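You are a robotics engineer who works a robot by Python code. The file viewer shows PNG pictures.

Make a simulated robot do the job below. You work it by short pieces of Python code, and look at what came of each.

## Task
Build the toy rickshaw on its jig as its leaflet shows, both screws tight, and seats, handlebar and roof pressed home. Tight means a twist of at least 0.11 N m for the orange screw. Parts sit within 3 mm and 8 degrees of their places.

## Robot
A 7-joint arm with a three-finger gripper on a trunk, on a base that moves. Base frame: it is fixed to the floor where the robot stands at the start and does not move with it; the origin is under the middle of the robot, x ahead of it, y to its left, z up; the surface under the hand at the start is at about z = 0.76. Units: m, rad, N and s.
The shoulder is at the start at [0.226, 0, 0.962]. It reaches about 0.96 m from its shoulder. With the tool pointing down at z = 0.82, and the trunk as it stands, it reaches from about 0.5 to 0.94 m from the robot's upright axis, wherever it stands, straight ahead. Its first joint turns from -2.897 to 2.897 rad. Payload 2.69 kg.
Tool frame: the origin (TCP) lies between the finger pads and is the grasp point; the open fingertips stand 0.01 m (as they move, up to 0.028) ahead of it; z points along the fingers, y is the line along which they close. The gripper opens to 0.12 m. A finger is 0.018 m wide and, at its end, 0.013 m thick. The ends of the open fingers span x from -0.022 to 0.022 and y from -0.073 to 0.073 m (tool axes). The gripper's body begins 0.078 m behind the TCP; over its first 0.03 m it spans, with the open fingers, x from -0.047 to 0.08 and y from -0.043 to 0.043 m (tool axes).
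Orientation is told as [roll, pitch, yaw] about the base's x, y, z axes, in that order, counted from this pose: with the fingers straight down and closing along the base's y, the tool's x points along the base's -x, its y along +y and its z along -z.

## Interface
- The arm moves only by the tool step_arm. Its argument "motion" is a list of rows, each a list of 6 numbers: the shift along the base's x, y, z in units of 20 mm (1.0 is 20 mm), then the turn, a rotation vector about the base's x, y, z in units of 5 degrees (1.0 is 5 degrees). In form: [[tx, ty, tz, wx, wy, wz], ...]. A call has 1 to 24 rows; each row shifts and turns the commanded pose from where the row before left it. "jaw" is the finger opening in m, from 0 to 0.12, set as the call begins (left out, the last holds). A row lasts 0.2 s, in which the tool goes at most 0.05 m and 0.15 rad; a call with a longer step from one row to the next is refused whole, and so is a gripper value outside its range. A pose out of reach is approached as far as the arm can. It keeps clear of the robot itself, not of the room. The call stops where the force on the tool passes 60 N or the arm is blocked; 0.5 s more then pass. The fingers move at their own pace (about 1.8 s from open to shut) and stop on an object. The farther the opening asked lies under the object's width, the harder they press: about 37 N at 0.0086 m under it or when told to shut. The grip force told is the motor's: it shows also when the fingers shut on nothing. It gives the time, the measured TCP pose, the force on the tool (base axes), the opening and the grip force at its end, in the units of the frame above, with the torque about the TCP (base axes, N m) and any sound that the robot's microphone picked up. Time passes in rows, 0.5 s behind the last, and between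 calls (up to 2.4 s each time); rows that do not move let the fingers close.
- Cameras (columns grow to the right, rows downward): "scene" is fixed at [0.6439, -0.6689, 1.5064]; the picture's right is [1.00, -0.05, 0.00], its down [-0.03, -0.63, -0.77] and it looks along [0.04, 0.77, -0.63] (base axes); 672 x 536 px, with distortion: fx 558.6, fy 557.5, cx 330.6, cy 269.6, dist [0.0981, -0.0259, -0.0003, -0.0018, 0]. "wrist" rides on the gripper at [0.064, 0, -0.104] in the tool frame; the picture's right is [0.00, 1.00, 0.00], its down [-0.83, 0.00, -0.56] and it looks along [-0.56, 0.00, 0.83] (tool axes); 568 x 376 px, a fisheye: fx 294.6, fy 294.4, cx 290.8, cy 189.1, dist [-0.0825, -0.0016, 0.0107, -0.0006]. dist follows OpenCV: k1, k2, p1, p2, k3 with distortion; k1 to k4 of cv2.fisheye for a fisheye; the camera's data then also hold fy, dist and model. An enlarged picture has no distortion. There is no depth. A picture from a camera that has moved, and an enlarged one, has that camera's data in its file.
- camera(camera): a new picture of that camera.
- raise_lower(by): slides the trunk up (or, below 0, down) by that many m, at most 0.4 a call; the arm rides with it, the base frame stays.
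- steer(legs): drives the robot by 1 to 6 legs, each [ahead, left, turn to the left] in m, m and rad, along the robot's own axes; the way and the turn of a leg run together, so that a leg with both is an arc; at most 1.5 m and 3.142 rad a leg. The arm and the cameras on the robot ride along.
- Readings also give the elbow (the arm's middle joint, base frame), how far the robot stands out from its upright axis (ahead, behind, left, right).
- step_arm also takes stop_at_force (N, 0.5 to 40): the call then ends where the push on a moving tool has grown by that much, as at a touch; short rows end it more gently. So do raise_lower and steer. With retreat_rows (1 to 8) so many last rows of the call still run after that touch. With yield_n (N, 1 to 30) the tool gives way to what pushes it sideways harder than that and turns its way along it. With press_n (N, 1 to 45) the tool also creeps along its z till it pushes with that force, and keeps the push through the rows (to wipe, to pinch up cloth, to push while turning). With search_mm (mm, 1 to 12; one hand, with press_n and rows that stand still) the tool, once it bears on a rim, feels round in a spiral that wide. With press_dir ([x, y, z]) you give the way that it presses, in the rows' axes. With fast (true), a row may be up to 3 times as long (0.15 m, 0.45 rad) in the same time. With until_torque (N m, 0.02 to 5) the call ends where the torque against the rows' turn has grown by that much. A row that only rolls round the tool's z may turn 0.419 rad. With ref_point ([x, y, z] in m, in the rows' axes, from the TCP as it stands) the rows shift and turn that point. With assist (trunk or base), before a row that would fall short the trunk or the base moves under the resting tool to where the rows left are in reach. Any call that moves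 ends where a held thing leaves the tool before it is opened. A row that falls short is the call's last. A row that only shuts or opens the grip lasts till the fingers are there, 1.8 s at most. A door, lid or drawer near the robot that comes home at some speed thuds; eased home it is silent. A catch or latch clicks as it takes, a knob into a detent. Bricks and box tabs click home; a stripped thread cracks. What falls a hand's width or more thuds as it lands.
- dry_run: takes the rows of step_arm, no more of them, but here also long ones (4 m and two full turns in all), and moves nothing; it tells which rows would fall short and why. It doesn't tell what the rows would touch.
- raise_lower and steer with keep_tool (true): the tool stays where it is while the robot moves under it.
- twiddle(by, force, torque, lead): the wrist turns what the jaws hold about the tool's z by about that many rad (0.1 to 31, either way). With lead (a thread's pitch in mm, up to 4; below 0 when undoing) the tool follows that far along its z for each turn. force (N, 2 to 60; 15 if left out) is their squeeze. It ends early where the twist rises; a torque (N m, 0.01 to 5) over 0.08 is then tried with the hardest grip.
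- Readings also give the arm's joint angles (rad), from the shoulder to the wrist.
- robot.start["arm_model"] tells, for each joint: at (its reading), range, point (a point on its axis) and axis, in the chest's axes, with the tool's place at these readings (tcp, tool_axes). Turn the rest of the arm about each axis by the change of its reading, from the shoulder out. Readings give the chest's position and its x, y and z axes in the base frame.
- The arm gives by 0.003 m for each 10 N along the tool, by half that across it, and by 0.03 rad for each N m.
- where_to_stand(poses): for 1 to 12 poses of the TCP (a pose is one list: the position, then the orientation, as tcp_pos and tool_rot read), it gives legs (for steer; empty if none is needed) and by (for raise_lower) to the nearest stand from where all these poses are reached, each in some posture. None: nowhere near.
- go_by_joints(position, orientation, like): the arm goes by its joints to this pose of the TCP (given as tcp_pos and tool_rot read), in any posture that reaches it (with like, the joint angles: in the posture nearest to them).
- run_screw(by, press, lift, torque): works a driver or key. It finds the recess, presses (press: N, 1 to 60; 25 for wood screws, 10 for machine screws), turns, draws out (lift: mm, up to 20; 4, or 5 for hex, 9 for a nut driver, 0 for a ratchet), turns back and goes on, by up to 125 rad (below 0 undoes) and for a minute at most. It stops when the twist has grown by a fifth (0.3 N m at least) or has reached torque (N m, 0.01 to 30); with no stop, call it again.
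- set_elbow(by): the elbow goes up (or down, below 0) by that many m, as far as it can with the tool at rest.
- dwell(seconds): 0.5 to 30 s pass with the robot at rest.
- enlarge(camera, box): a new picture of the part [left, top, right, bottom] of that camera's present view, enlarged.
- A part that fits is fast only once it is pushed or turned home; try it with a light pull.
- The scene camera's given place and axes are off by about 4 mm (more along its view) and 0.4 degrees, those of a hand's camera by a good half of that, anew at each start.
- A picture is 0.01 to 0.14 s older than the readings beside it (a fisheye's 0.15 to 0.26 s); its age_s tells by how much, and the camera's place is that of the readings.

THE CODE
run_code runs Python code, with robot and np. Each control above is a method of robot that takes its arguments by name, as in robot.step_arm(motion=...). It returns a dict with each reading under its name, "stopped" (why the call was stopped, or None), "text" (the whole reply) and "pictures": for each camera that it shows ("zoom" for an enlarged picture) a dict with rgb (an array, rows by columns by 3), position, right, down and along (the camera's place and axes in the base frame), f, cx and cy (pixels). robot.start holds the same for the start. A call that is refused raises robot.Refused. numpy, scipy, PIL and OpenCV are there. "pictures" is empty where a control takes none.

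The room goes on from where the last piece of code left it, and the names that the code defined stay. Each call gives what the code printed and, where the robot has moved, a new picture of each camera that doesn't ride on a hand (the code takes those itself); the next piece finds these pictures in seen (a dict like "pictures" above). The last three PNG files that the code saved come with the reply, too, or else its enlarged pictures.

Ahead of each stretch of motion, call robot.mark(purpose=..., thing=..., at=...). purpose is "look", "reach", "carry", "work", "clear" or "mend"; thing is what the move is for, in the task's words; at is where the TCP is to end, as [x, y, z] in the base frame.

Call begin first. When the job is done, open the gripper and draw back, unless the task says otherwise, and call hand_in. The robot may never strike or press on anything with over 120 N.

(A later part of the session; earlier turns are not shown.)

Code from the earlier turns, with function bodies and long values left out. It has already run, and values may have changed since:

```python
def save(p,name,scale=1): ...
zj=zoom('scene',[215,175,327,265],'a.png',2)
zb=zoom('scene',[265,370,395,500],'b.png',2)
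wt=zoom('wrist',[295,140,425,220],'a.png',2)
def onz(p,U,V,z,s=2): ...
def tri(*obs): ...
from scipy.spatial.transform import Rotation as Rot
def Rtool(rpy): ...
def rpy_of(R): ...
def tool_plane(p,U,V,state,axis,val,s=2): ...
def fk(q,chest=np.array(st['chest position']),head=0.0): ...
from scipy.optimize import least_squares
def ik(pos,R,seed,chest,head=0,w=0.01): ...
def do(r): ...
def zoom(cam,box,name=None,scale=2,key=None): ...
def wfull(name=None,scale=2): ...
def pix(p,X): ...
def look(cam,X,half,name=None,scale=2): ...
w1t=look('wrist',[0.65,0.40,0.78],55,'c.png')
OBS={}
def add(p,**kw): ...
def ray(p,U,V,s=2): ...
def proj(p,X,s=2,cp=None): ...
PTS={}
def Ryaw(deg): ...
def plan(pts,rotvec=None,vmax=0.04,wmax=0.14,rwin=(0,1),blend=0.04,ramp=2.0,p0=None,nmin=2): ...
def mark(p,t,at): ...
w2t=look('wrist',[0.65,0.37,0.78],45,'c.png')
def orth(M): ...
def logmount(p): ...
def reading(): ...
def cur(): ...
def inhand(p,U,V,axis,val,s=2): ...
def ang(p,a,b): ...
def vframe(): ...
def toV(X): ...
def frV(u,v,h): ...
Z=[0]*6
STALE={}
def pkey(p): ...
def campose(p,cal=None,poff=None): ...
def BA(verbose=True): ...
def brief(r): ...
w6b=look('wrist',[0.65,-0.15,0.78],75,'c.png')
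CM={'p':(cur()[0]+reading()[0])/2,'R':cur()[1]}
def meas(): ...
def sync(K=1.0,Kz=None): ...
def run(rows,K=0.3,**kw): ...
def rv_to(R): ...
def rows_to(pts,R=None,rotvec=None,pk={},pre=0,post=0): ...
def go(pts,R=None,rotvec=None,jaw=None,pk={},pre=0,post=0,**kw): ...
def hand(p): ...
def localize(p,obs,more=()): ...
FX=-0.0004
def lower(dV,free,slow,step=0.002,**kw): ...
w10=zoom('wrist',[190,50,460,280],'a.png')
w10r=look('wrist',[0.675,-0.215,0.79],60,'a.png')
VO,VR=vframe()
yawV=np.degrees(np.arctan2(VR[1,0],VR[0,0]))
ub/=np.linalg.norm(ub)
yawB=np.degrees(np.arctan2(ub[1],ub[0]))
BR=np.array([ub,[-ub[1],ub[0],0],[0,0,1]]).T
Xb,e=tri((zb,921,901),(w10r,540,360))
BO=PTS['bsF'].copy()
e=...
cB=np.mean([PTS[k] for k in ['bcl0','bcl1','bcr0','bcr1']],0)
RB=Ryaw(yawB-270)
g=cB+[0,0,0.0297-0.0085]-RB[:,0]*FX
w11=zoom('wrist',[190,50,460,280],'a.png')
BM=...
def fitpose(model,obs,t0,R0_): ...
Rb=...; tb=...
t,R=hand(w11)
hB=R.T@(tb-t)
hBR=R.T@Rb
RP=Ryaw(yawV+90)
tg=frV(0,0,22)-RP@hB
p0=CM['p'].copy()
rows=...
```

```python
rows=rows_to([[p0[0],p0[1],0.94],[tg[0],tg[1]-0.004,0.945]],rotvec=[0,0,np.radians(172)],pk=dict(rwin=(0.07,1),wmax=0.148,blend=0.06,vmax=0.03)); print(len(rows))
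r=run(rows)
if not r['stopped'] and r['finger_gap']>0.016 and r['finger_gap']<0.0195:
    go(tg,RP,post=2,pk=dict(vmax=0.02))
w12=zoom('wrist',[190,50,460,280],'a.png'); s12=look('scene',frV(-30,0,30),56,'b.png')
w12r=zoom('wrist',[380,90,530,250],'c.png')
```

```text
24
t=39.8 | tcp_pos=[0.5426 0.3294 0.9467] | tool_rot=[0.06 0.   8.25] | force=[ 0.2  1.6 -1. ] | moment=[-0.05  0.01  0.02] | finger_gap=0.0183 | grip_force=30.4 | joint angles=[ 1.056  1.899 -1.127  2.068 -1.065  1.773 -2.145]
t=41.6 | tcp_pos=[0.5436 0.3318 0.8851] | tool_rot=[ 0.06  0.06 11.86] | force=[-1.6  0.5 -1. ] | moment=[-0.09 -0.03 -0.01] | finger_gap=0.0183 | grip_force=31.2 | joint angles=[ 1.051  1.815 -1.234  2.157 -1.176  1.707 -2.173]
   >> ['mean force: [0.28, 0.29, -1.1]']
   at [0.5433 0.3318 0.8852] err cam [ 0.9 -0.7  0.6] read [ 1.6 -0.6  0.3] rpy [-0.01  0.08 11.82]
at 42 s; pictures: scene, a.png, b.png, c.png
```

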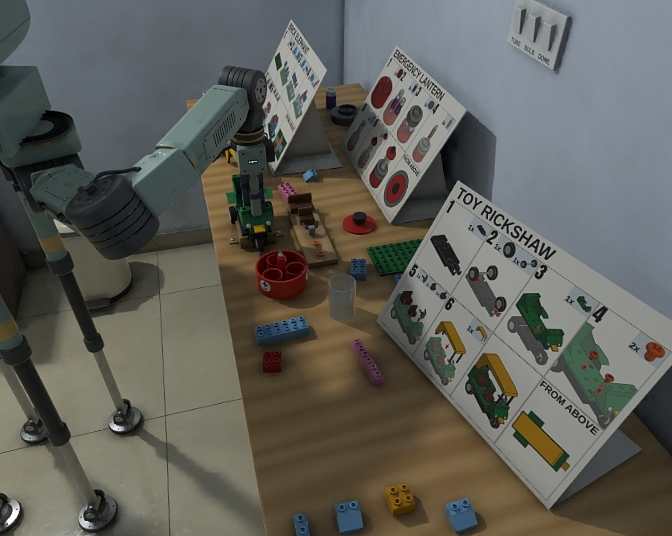

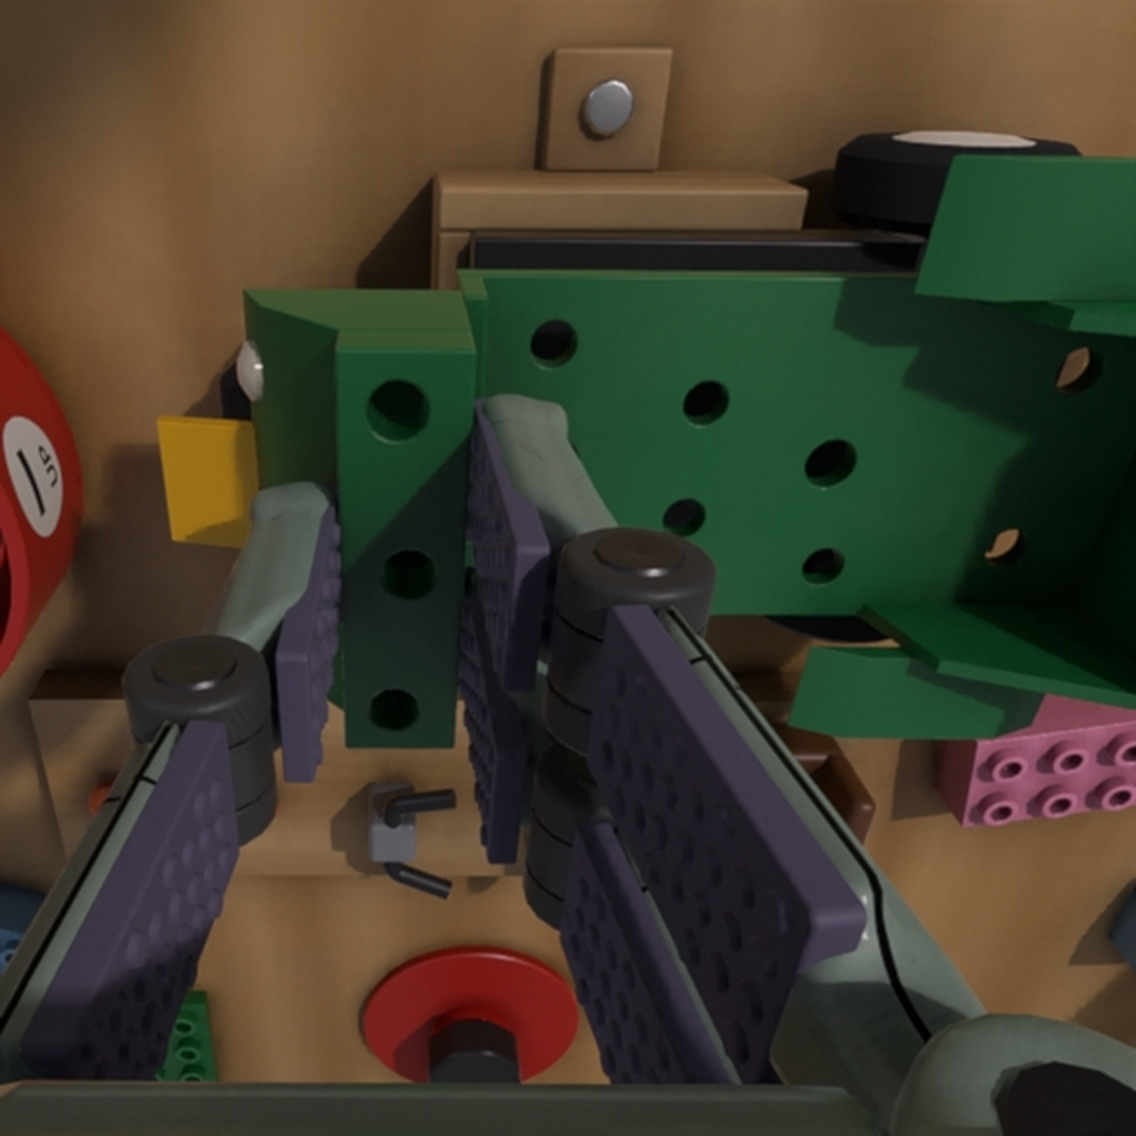

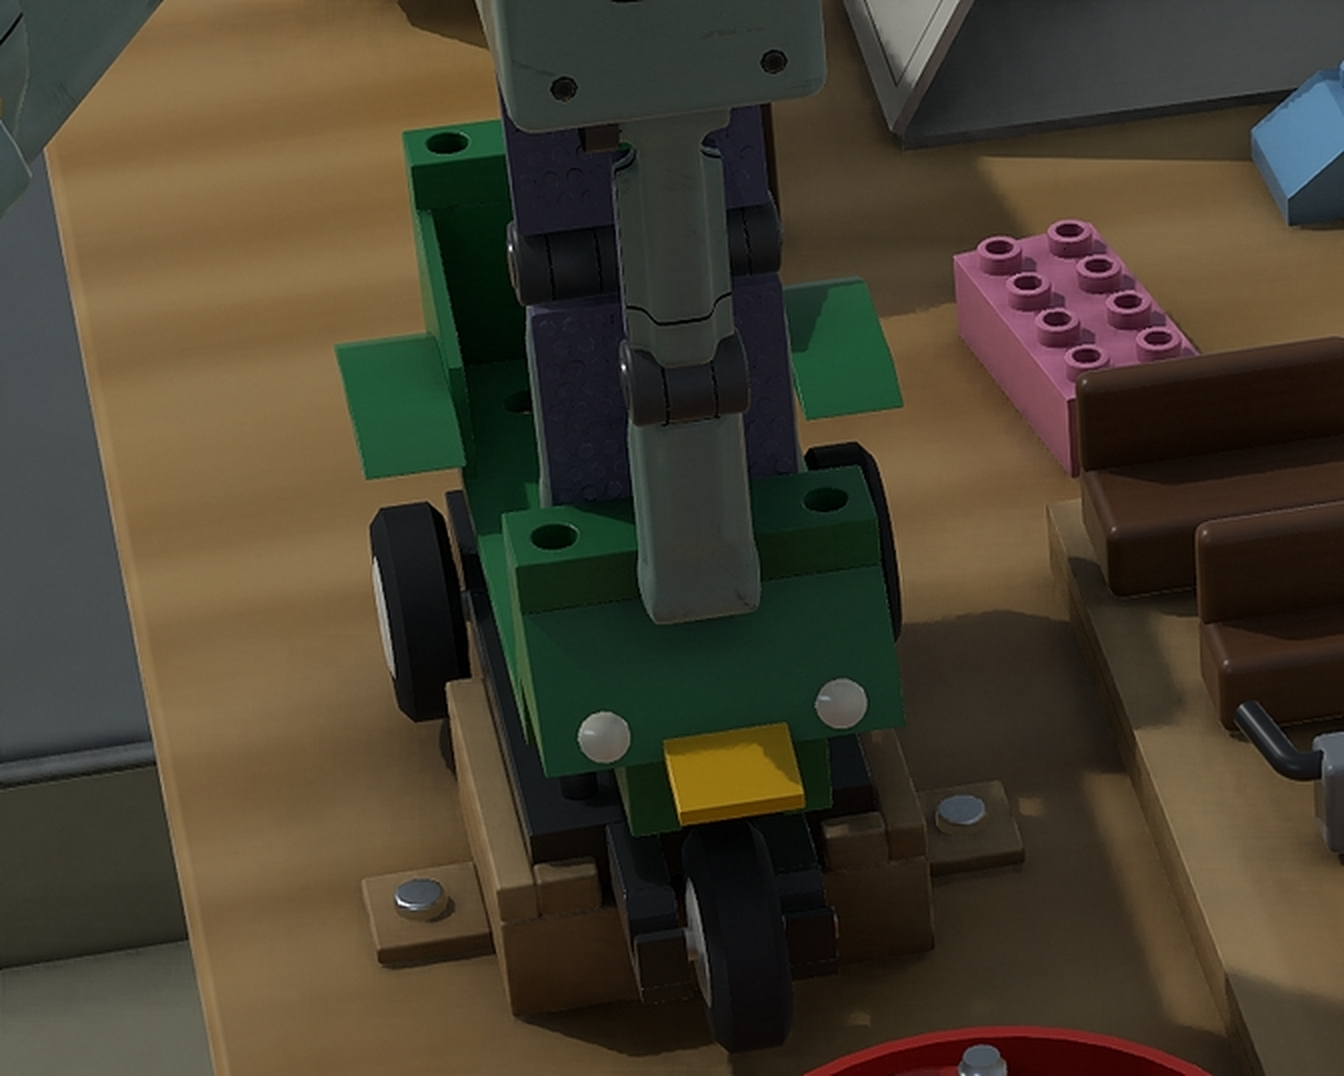

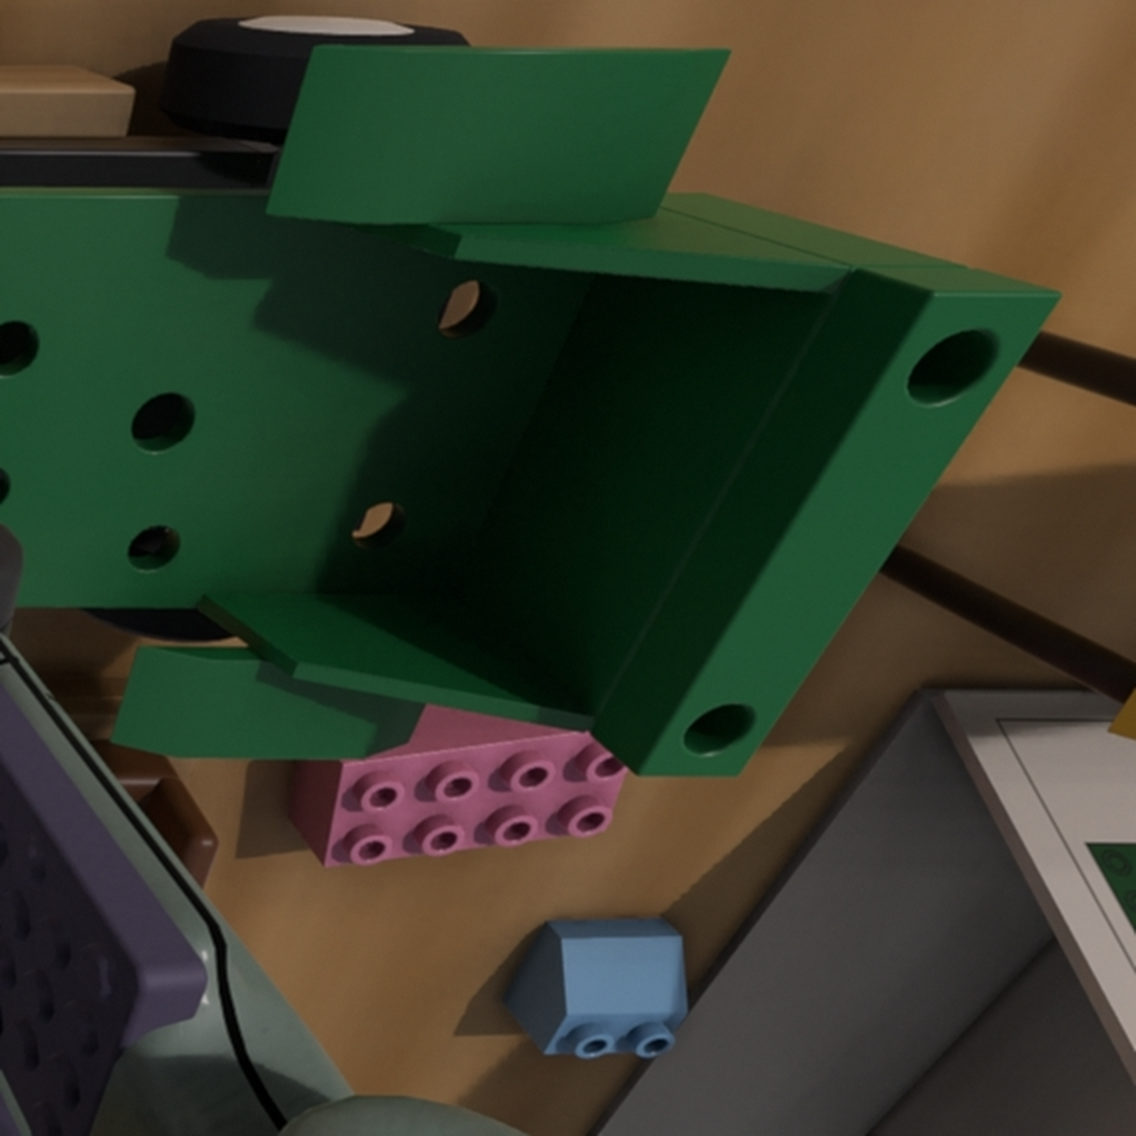

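```python
STALE[pkey(w12)]=0.0008
add(w12,bolt=(610,107),tab=(672,49),tab2=(554,49),cFm=(475,238),pk7=(1008,767),pk8=(1000,811),gp1=(184,1027)); add(w12r,pk7=(381,796),pk8=(368,849),pk3=(531,774),pk4=(515,829),pk2=(588,820),sl1=(594,1044),sl2=(655,1042))
BA(['holeF','holeR','pinF','pinR','cFm','bolt','pk8','sl1']); VO,VR=vframe(); yawV=np.degrees(np.arctan2(VR[1,0],VR[0,0]))
t,R=hand(w12)
ow=[(w12,dict(bFp=(397,410),bFc=(410,575),bFm=(394,710),bcr0=(338,348),bcr1=(474,349),bcl0=(346,747),bcl1=(453,747),bpF=(554,343),bd2=(705,403),bd1=(684,517),bsR=(830,463),bpR=(822,566),bb2=(1080,371),bb1=(1006,547))),(w12r,dict(bRp=(954,366),bRm=(720,729),bbr1=(1060,294)))]
os_=[(s12,dict(bFp=(553,536),bFm=(825,499),bRp=(447,143),bcr0=(514,567),bcr1=(501,515),bcl1=(861,466),bbr1=(402,132)))]
for obs in (ow,ow+os_):
    tb,Rb=fitpose(BM,obs,t+R@hB,R@hBR)
    print(toV(tb),np.degrees(Rot.from_matrix(VR.T@Rb).as_rotvec()))
    for a_,b_ in (('bpF','pinF'),('bpR','pinR'),('bsR','holeR')): print(a_,toV(tb+Rb@BM[a_]/1000),toV(PTS[b_]))
```

```text
[0.3241 0.537  1.2203] [ 0.08  0.74 -0.21 -0.43 -0.36 -1.05]
[0.374  0.2367 1.2196] [ 0.05 -0.73  0.43 -0.04 -0.66  0.05]
[0.4804 0.3189 0.9895] [ 0.09  0.33  0.93  0.08  1.26 -0.01]
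[0.5063 0.4979 0.9307] [-0.31 -1.08  0.31  0.2  -0.34  0.52]
[0.5075 0.4974 0.9036] [ 0.31  0.08  0.41  0.03 -0.03  0.34]
[0.5329 0.3801 0.9549] [-0.01  0.15 -0.75 -0.07  0.15  0.22]
[0.6404 0.0671 0.9589] [-0.77  0.44 -1.05  0.19 -0.02 -0.41]
[0.6762 0.6203 0.9695] [ 0.86 -1.13 -1.54  1.16  2.23  1.1 ]
[ 0.7014 -0.0788  0.9661] [ 0.4  -0.09 -0.12 -0.11  0.06  0.08]
scene [ 1.5615 -1.4152  1.1207 -0.8288  1.4668  2.7457] 
wrist [-1.7789  0.0689  0.3834 -2.3792 -1.3538 -1.4951] sd [0.5238 1.3295 1.8751 0.9767 1.2194 1.3651] rms 0.6835424522931007
holeR [0.5261 0.4092 0.7911] res [0.6, 0.7, 0.4, 1.1, 0.7, 1.1, 0.1]
holeF [0.5368 0.3594 0.7911] res [0.2, 0.4, 0.8, 0.5, 0.8, 0.4, 0.7, 1.1, 0.4]
cFm [0.5086 0.3394 0.7908] res [0.8, 2.0, 2.5, 1.4, 0.9, 2.1, 2.2]
bolt [0.483  0.3622 0.7618] res [1.3, 1.8, 0.8, 1.1, 1.0, 1.9, 2.4]
pk8 [0.624  0.5256 0.7784] res [0.7, 0.3, 0.4, 0.2, 0.9, 1.7]
sl1 [0.6733 0.6211 0.7785] res [1.2, 0.3, 1.5, 0.9]
pinR [0.5457 0.4172 0.7974] res [0.7, 1.8, 3.1]
pinF [0.5166 0.3528 0.7974] res [0.6, 0.7, 1.1, 0.6]
fit res [ 0.5 -0.4 -1.3 -1.4 -0.2 -1.3  0.8  0.7  1.2  0.8  1.2  0.2  0.   0.7 -1.1  0.4 -0.5 -0.1 -1.4  0.4  0.1  0.1 -0.7  0.4 -1.9  1.5  1.9  0.5 -2.5
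  0.3 -1.7 -0.8  4.2 -1.1]
[ 0.   0.9 23.5] [-0.3411 -0.2566 -0.3564]
bpF [  2.  -20.   28.4] [  2.2 -21.1   6.4]
bpR [-54.4  22.2  27.9] [-54.7  20.8   6.3]
bsR [-50.8   1.2  28.1] [-50.9  -0.    0. ]
fit res [-0.  -0.6 -1.6 -2.5  0.  -2.8  0.5  0.9 -0.1  0.9  1.7 -1.6 -0.  -0.8 -0.7  1.  -0.5  0.2 -0.9  0.4  0.2  0.2 -0.2  0.4 -1.8  1.7  2.7  0.6 -3.8
 -0.2 -1.5 -1.1  2.9 -1.8  1.4  0.5 -0.6 -0.4  0.7 -1.4  2.4 -1.4  1.8 -1.8 -3.3 -2.1  0.2 -2.5]
[-0.2  1.1 22.8] [-0.2412  0.0575 -0.2406]
bpF [  1.8 -19.7  27.7] [  2.2 -21.1   6.4]
bpR [-54.7  22.4  27.6] [-54.7  20.8   6.3]
bsR [-51.    1.4  27.7] [-50.9  -0.    0. ]
at 42 s; pictures: none, as the robot has not moved
```

```python
def lower(dV,free,slow,step=0.002,rot=(0,0,0),**kw):
    d=VR@np.array([dV[0],dV[1],0])/1000
    n=max(1,int(np.ceil(free/0.005))); rows=np.zeros((n,6)); rows[:,2]=-free/n/0.02
    m=max(1,(n+1)//2); rows[:m,:3]+=d/m/0.02; rows[:m,3:]+=VR@np.array(rot,float)/5/m
    k=int(np.ceil(slow/step))
    return run(np.r_[rows,[[0,0,-step/0.02,0,0,0]]*k],**kw)
p0=meas()[0]
lower((0.2,-1.1),0.015,0.012,step=0.0015,rot=(0.15,0,0.22),stop_at_force=6)
print('moved',1000*(meas()[0]-p0)@VR)
w13=zoom('wrist',[190,50,460,280],'a.png'); s13=look('scene',frV(-30,0,30),56,'b.png')
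```

```text
t=44.4 | tcp_pos=[0.5429 0.3299 0.8629] | tool_rot=[ 0.06 -0.11 12.2 ] | force=[-0.8  0.4  0.1] | moment=[ 0.04 -0.05 -0.01] | finger_gap=0.0183 | grip_force=31.4 | joint angles=[ 1.058  1.784 -1.274  2.192 -1.225  1.676 -2.171]
   >> ["stopped in row 11: the force on the tool changed by as much as was asked; the commanded pose now lies on the row's line, as far along as the tool got"]
moved [  1.0372  -0.9357 -22.5617]
at 44 s; pictures: scene, a.png, b.png
```

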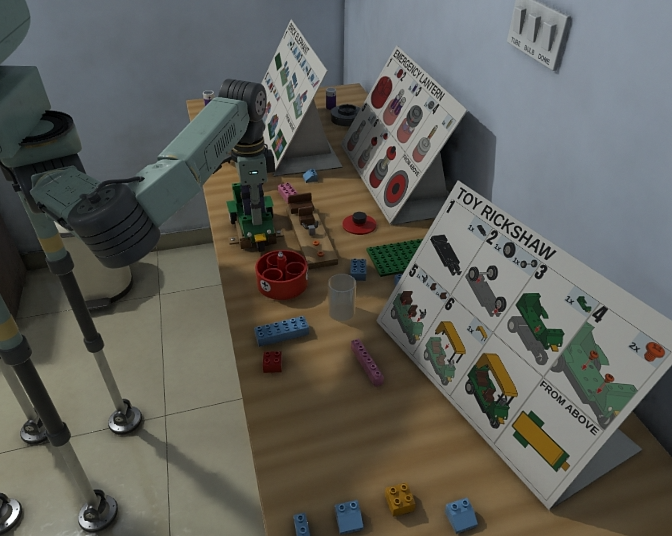

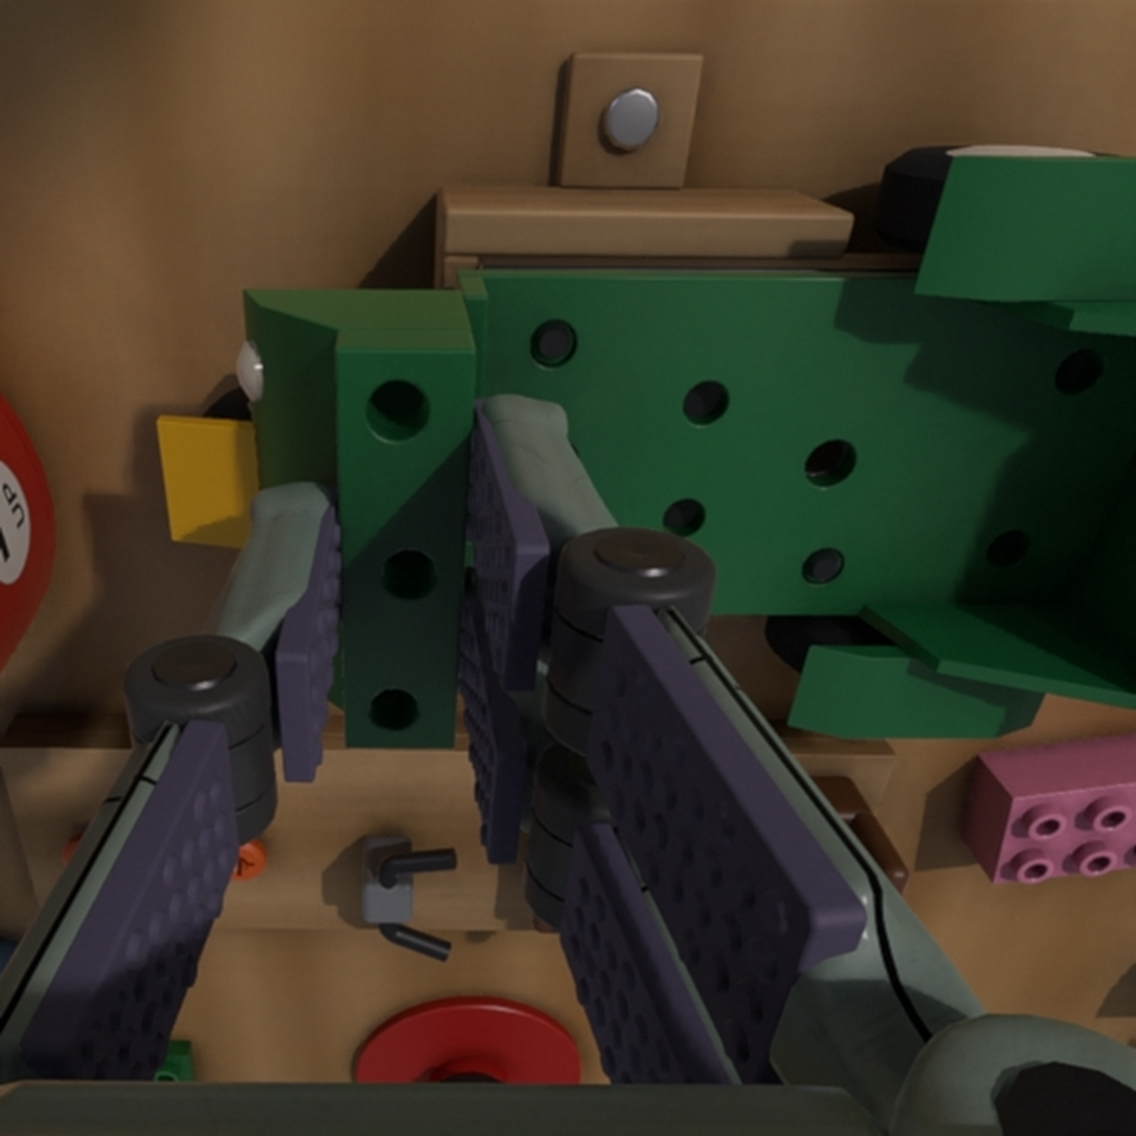

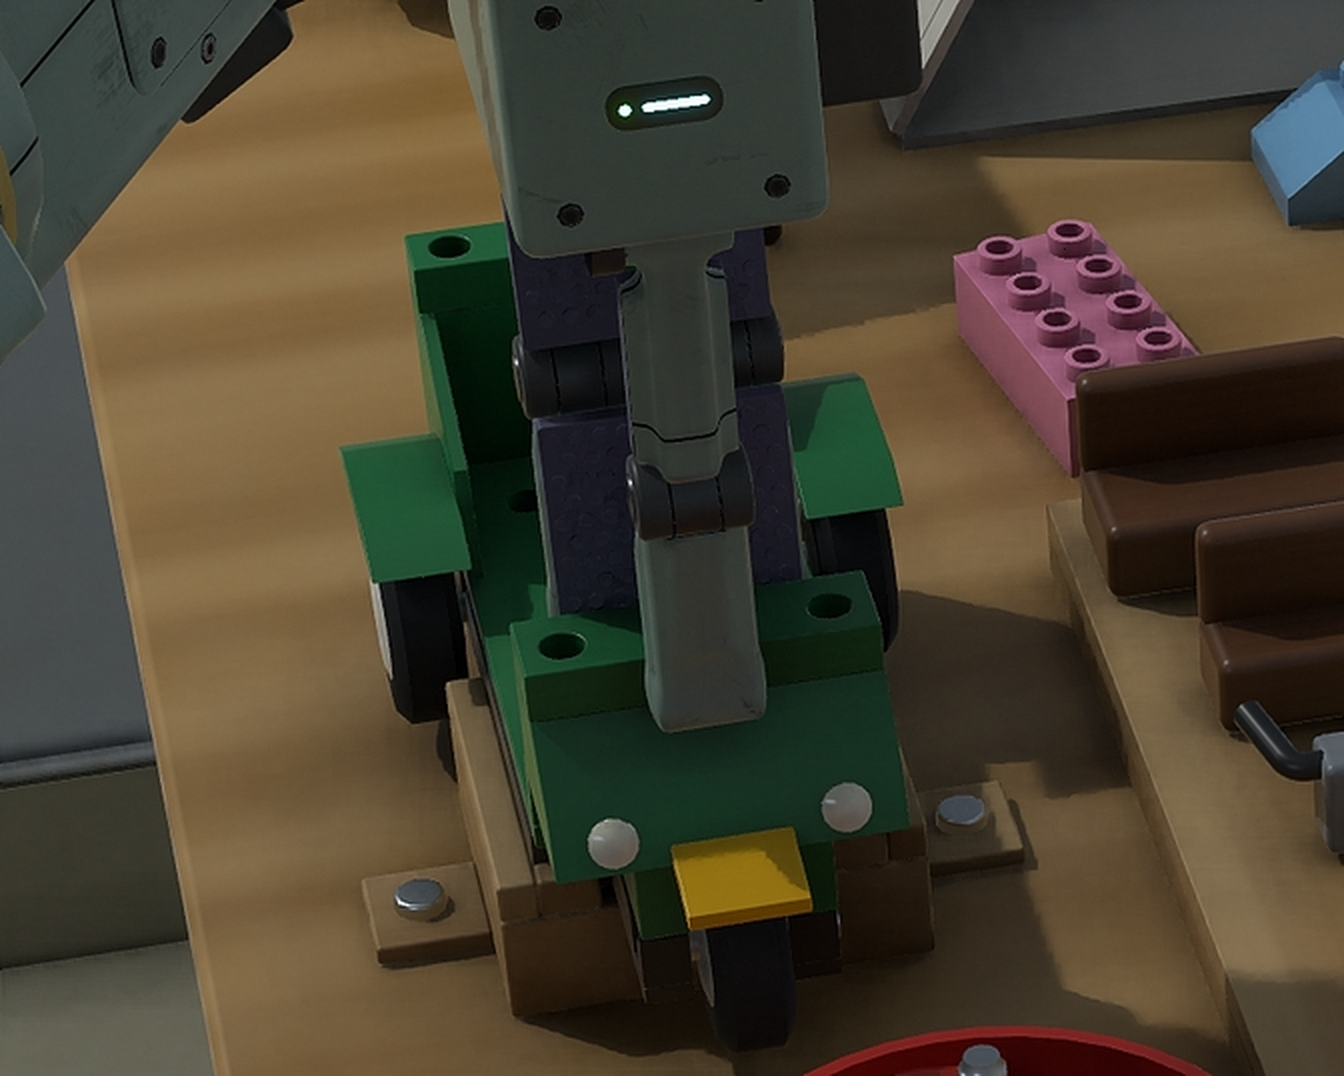

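```python
RV=Ryaw(yawV); p0=CM['p'].copy()
mark('clear','green body',p0)
run([Z],jaw=0.030)
tg=np.r_[PTS['scr1'][:2],0.832]-RV[:,0]*FX-RV[:,1]*0.0006
mark('reach','orange screw',tg)
go([[p0[0],p0[1],0.905],[tg[0],tg[1],0.905],tg],RV,post=2,pk=dict(rwin=(0.12,0.8),blend=0.03,vmax=0.03))
w14=zoom('wrist',[215,60,375,220],'a.png'); s14=look('scene',PTS['scr1']+[-0.02,0.02,0.02],56,'b.png')
w14h=look('wrist',[0.655,0.37,0.79],70,'c.png')
```

```text
t=44.9 | tcp_pos=[0.5429 0.3299 0.8629] | tool_rot=[ 0.06 -0.11 12.2 ] | force=[0.8 0.4 0. ] | moment=[-0.03  0.   -0.03] | finger_gap=0.0298 | grip_force=0.0 | joint angles=[ 1.058  1.784 -1.274  2.192 -1.225  1.676 -2.171]
   >> ['mean force: [-0.09, 0.28, 0.13]']
t=48.6 | tcp_pos=[0.6685 0.3185 0.8342] | tool_rot=[ -0.29   0.4  -78.09] | force=[0.1 0.4 0.1] | moment=[-0.01  0.   -0.02] | finger_gap=0.0298 | grip_force=0.0 | joint angles=[ 0.892  1.883 -1.545  1.794 -1.253  1.527 -0.88 ]
   >> ['mean force: [-0.17, -0.1, -0.03]']
   at [0.668  0.3189 0.8336] err cam [0.2 2.2 1. ] read [1.2 1.5 2.2] rpy [ -0.23   0.38 -78.07]
at 49 s; pictures: scene, a.png, b.png, c.png
```

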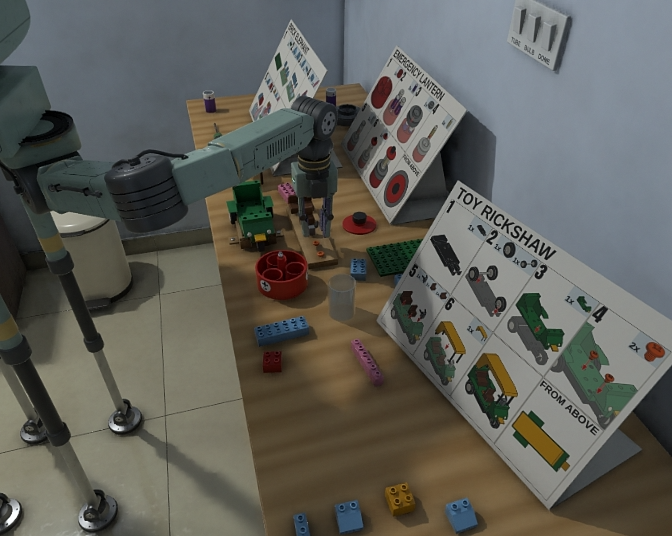

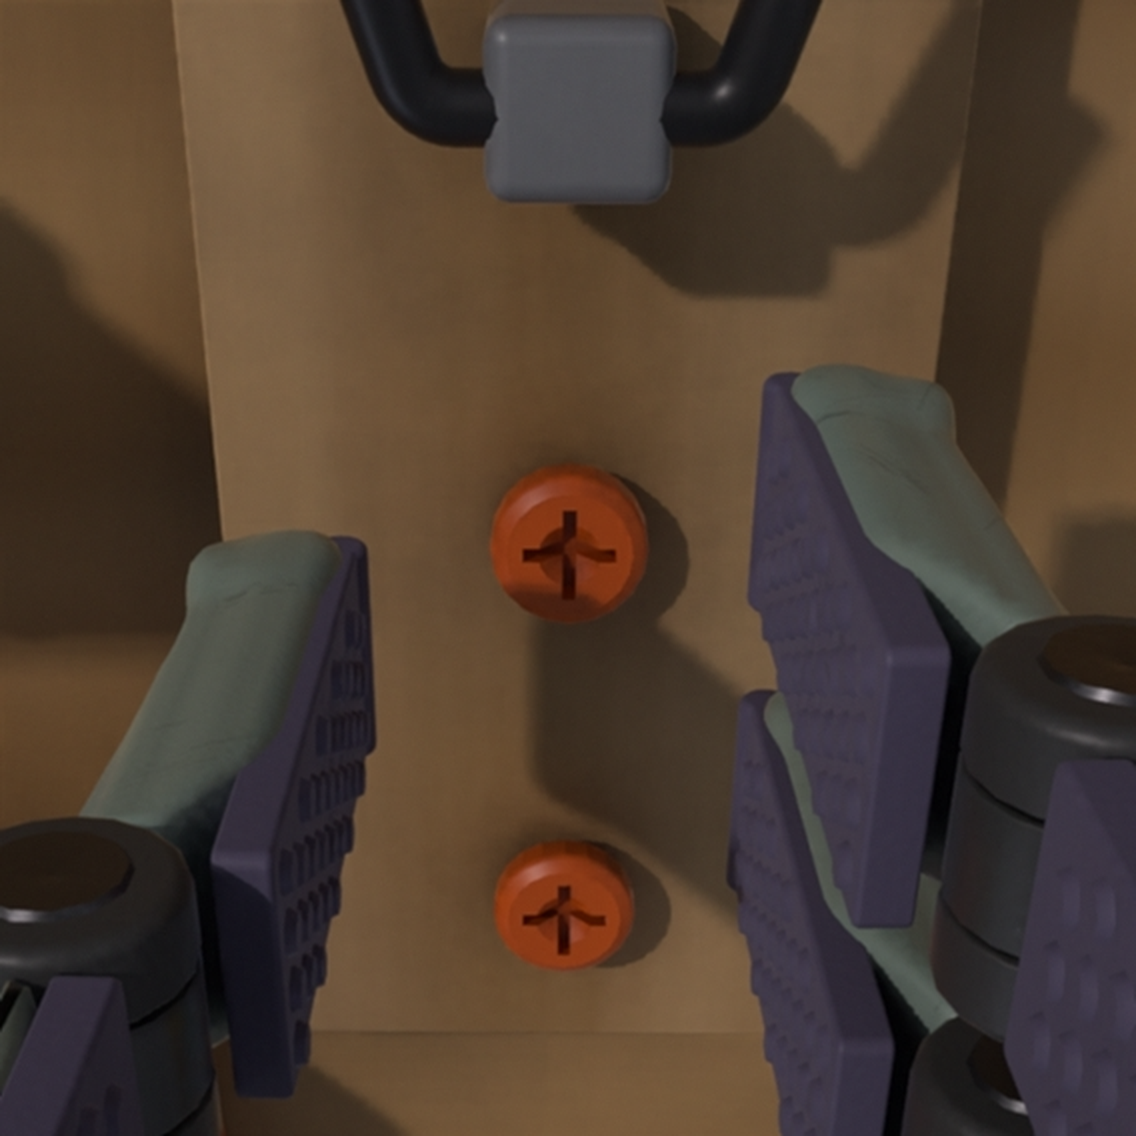

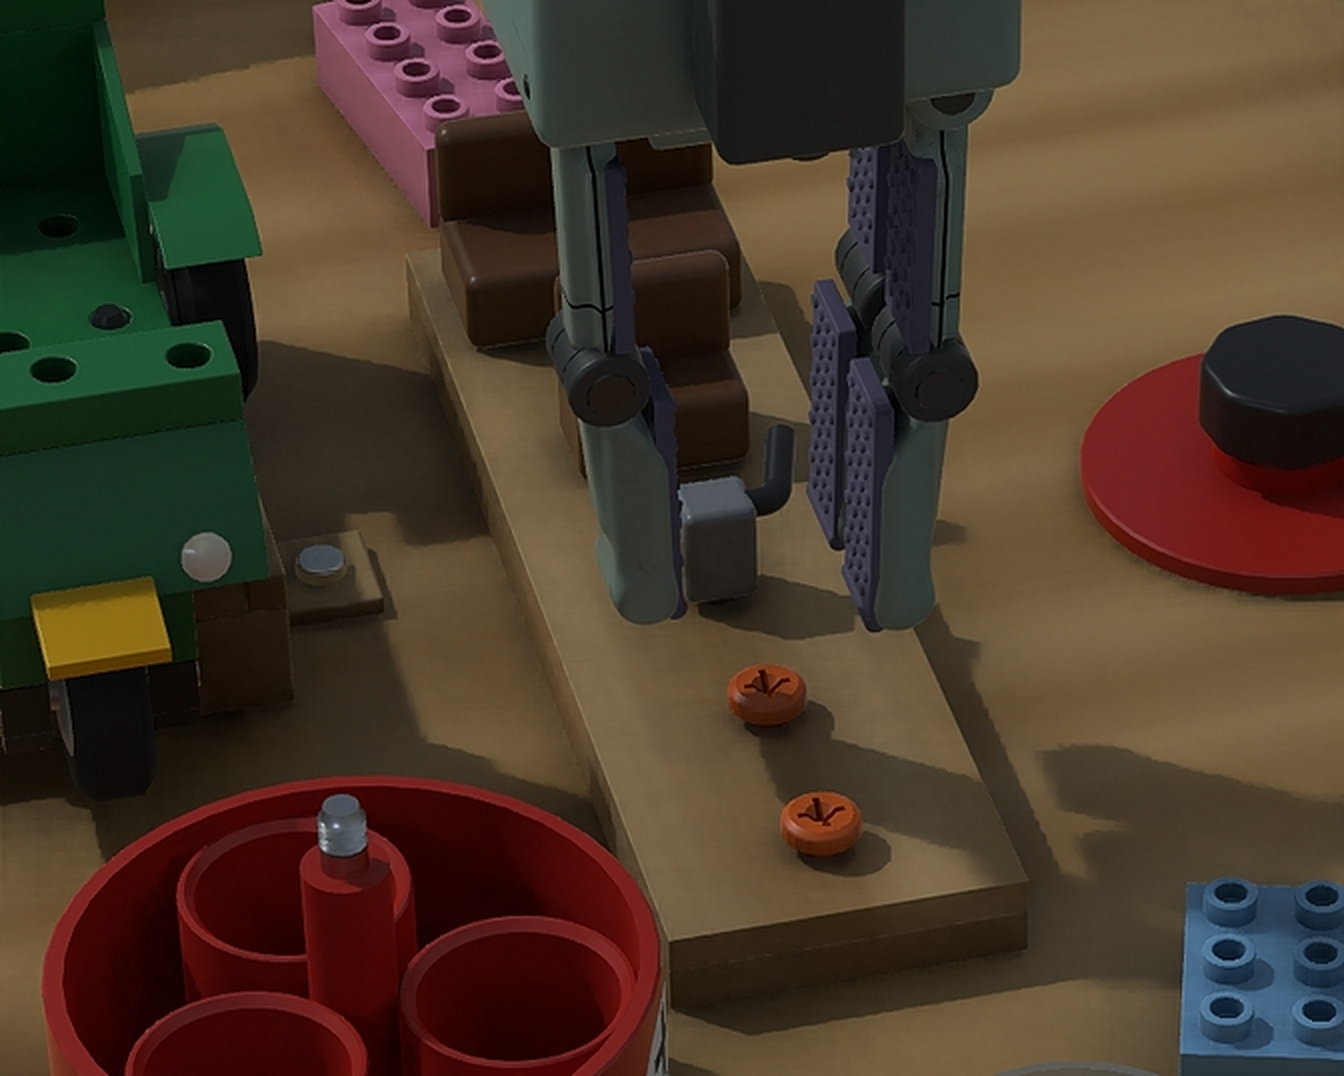

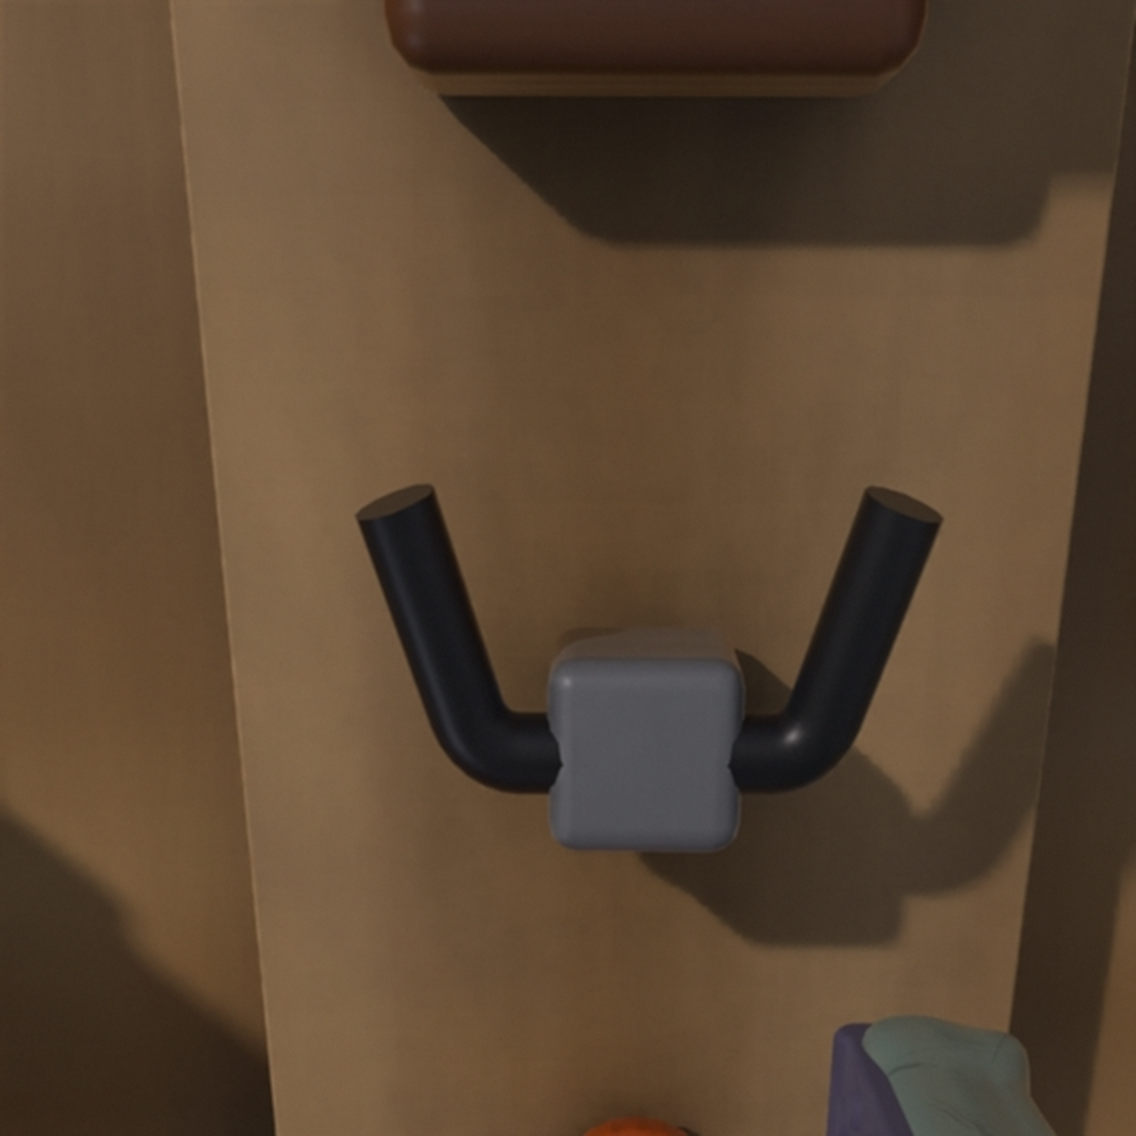

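```python
STALE[pkey(w14)]=0.0008
OBS['scr1']=[]; OBS['scr2']=[]
add(w14,scr1=(569.5,555),scr2=(564.5,920),hbT=(579,112)); add(s14,scr1=(767,685.5),scr2=(821,813.5),trayFm=(668,940),trayFp=(1026,880)); add(wt,trayFm=(42,548),trayFp=(87,773),scr1=(322,639),scr2=(150,668),hbL=(575,573),hbR=(586,697))
add(w1t,trayFp=(72,741),scr1=(241,601),scr2=(64,632),hbL=(445,539),hbR=(507,668)); add(w2t,scr1=(727,785),hbL=(513,567),hbR=(838,621),hbT=(678,678)); add(w14h,hbL=(395,502),hbR=(905,505),hbT=(646,762)); add(zj,hbT=(1152,609))
BA(['scr1','scr2','trayFm','trayFp','trayRm','hbL','hbR','hbT','holeF']); VO,VR=vframe()
z1=PTS['scr1'][2]; print('head dia',1000*np.linalg.norm(onz(w14,491,545,z1-0.003)-onz(w14,649,545,z1-0.003)))
print('block',1000*np.linalg.norm(onz(w14h,549,830,PTS['hbT'][2]-0.001)-onz(w14h,740,830,PTS['hbT'][2]-0.001)))
t,R=hand(w14); print(t,CM['p'],meas()[0],np.degrees(rpy_of(R)))
zl=zoom('scene',[625,325,672,372],'a.png',1.5)
```

```text
[0.3241 0.537  1.2203] [ 0.06  0.89 -0.09 -0.47 -0.3  -0.87]
[0.374  0.2367 1.2196] [ 0.11 -0.67  0.32  0.02 -0.6  -0.14]
[0.4804 0.3189 0.9895] [0.12 0.37 0.86 0.1  1.21 0.05]
[0.5063 0.4979 0.9307] [-0.2  -0.95  0.23  0.24 -0.32  0.56]
[0.5075 0.4974 0.9036] [ 0.42  0.21  0.31  0.06 -0.01  0.35]
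[0.5329 0.3801 0.9549] [ 0.09  0.22 -0.85 -0.06  0.17  0.22]
[0.6404 0.0671 0.9589] [-0.6   0.57 -1.17  0.22  0.02 -0.39]
[0.6547 0.3813 0.9374] [-0.79 -0.57  0.4  -0.22 -0.21  0.04]
[0.6762 0.6203 0.9695] [ 1.12 -0.96 -1.38  1.29  2.6   1.37]
[ 0.7014 -0.0788  0.9661] [ 0.62 -0.14 -0.2  -0.05  0.08 -0.01]
scene [ 1.3417 -1.7865 -0.0039 -1.3917  1.8816  2.5923] 
wrist [-1.8032 -0.0351  0.5946 -2.3182 -1.4346 -1.2011] sd [0.5181 1.3321 1.8831 0.9587 1.198  1.3444] rms 0.8376037426655308
holeF [0.5368 0.3594 0.7907] res [0.4, 0.4, 0.9, 0.7, 0.8, 0.1, 0.7, 1.0, 0.3]
scr1 [0.6682 0.3168 0.7775] res [1.6, 1.6, 1.4, 1.5, 2.1]
scr2 [0.6766 0.2777 0.7773] res [0.2, 0.5, 0.7, 0.9]
trayRm [0.6013 0.4762 0.7704] res [0.0, 0.0]
hbT [0.6599 0.3562 0.7924] res [0.4, 3.7, 4.5, 5.9]
trayFm [0.6485 0.2523 0.77  ] res [0.2, 0.2]
trayFp [0.713  0.2665 0.7694] res [1.5, 6.6, 3.2]
hbL [0.6401 0.3681 0.7928] res [1.7, 0.4, 0.4, 1.4]
hbR [0.6732 0.3751 0.7927] res [0.7, 1.0, 0.4, 0.1]
head dia 14.672279164472085
block 13.980738850109875
[0.6667 0.3187 0.8334] [0.6675 0.3176 0.8325] [0.6676 0.3186 0.8338] [ -0.1874   0.3521 -78.0494]
at 49 s; pictures: a.png
```

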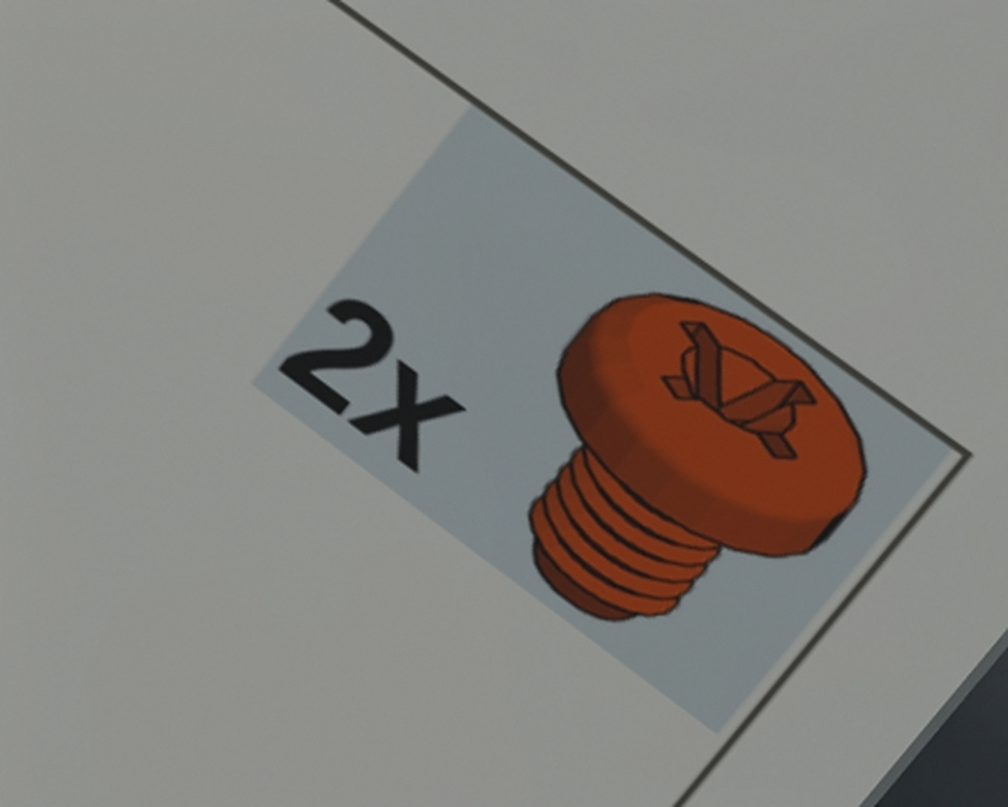

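```python
CM['p']=t.copy(); CM['R']=R.copy()
g=PTS['scr1']+[0,0,0.0295-0.0058]-RV[:,0]*FX-RV[:,1]*0.0006
mark('reach','orange screw',g)
go(g,RV,jaw=0.024,pk=dict(vmax=0.015))
run([Z,Z],jaw=0.0095)
w15=zoom('wrist',[235,90,355,210],'a.png'); s15=look('scene',PTS['scr1']+[-0.02,0.02,0.02],56,'b.png')
```

```text
t=49.9 | tcp_pos=[0.6684 0.3165 0.803 ] | tool_rot=[  0.06  -0.17 -78.09] | force=[ 0.1 -0.8  6.9] | moment=[0.02 0.11 0.  ] | finger_gap=0.0238 | grip_force=0.1 | joint angles=[ 0.892  1.852 -1.592  1.817 -1.306  1.485 -0.867]
   at [0.6677 0.317  0.8036] err cam [-0.5  0.5  2.9] read [ 0.9 -0.5  1.8] rpy [  0.04  -0.13 -78.11]
t=51.1 | tcp_pos=[0.6681 0.3168 0.8038] | tool_rot=[  0.     0.   -78.15] | force=[-0.6 -0.5  5.5] | moment=[-0.02  0.05  0.01] | finger_gap=0.0134 | grip_force=10.5 | joint angles=[ 0.892  1.85  -1.592  1.817 -1.306  1.484 -0.867]
   >> ['mean force: [-0.59, -0.47, 6.69]']
at 51 s; pictures: scene, a.png, b.png
```

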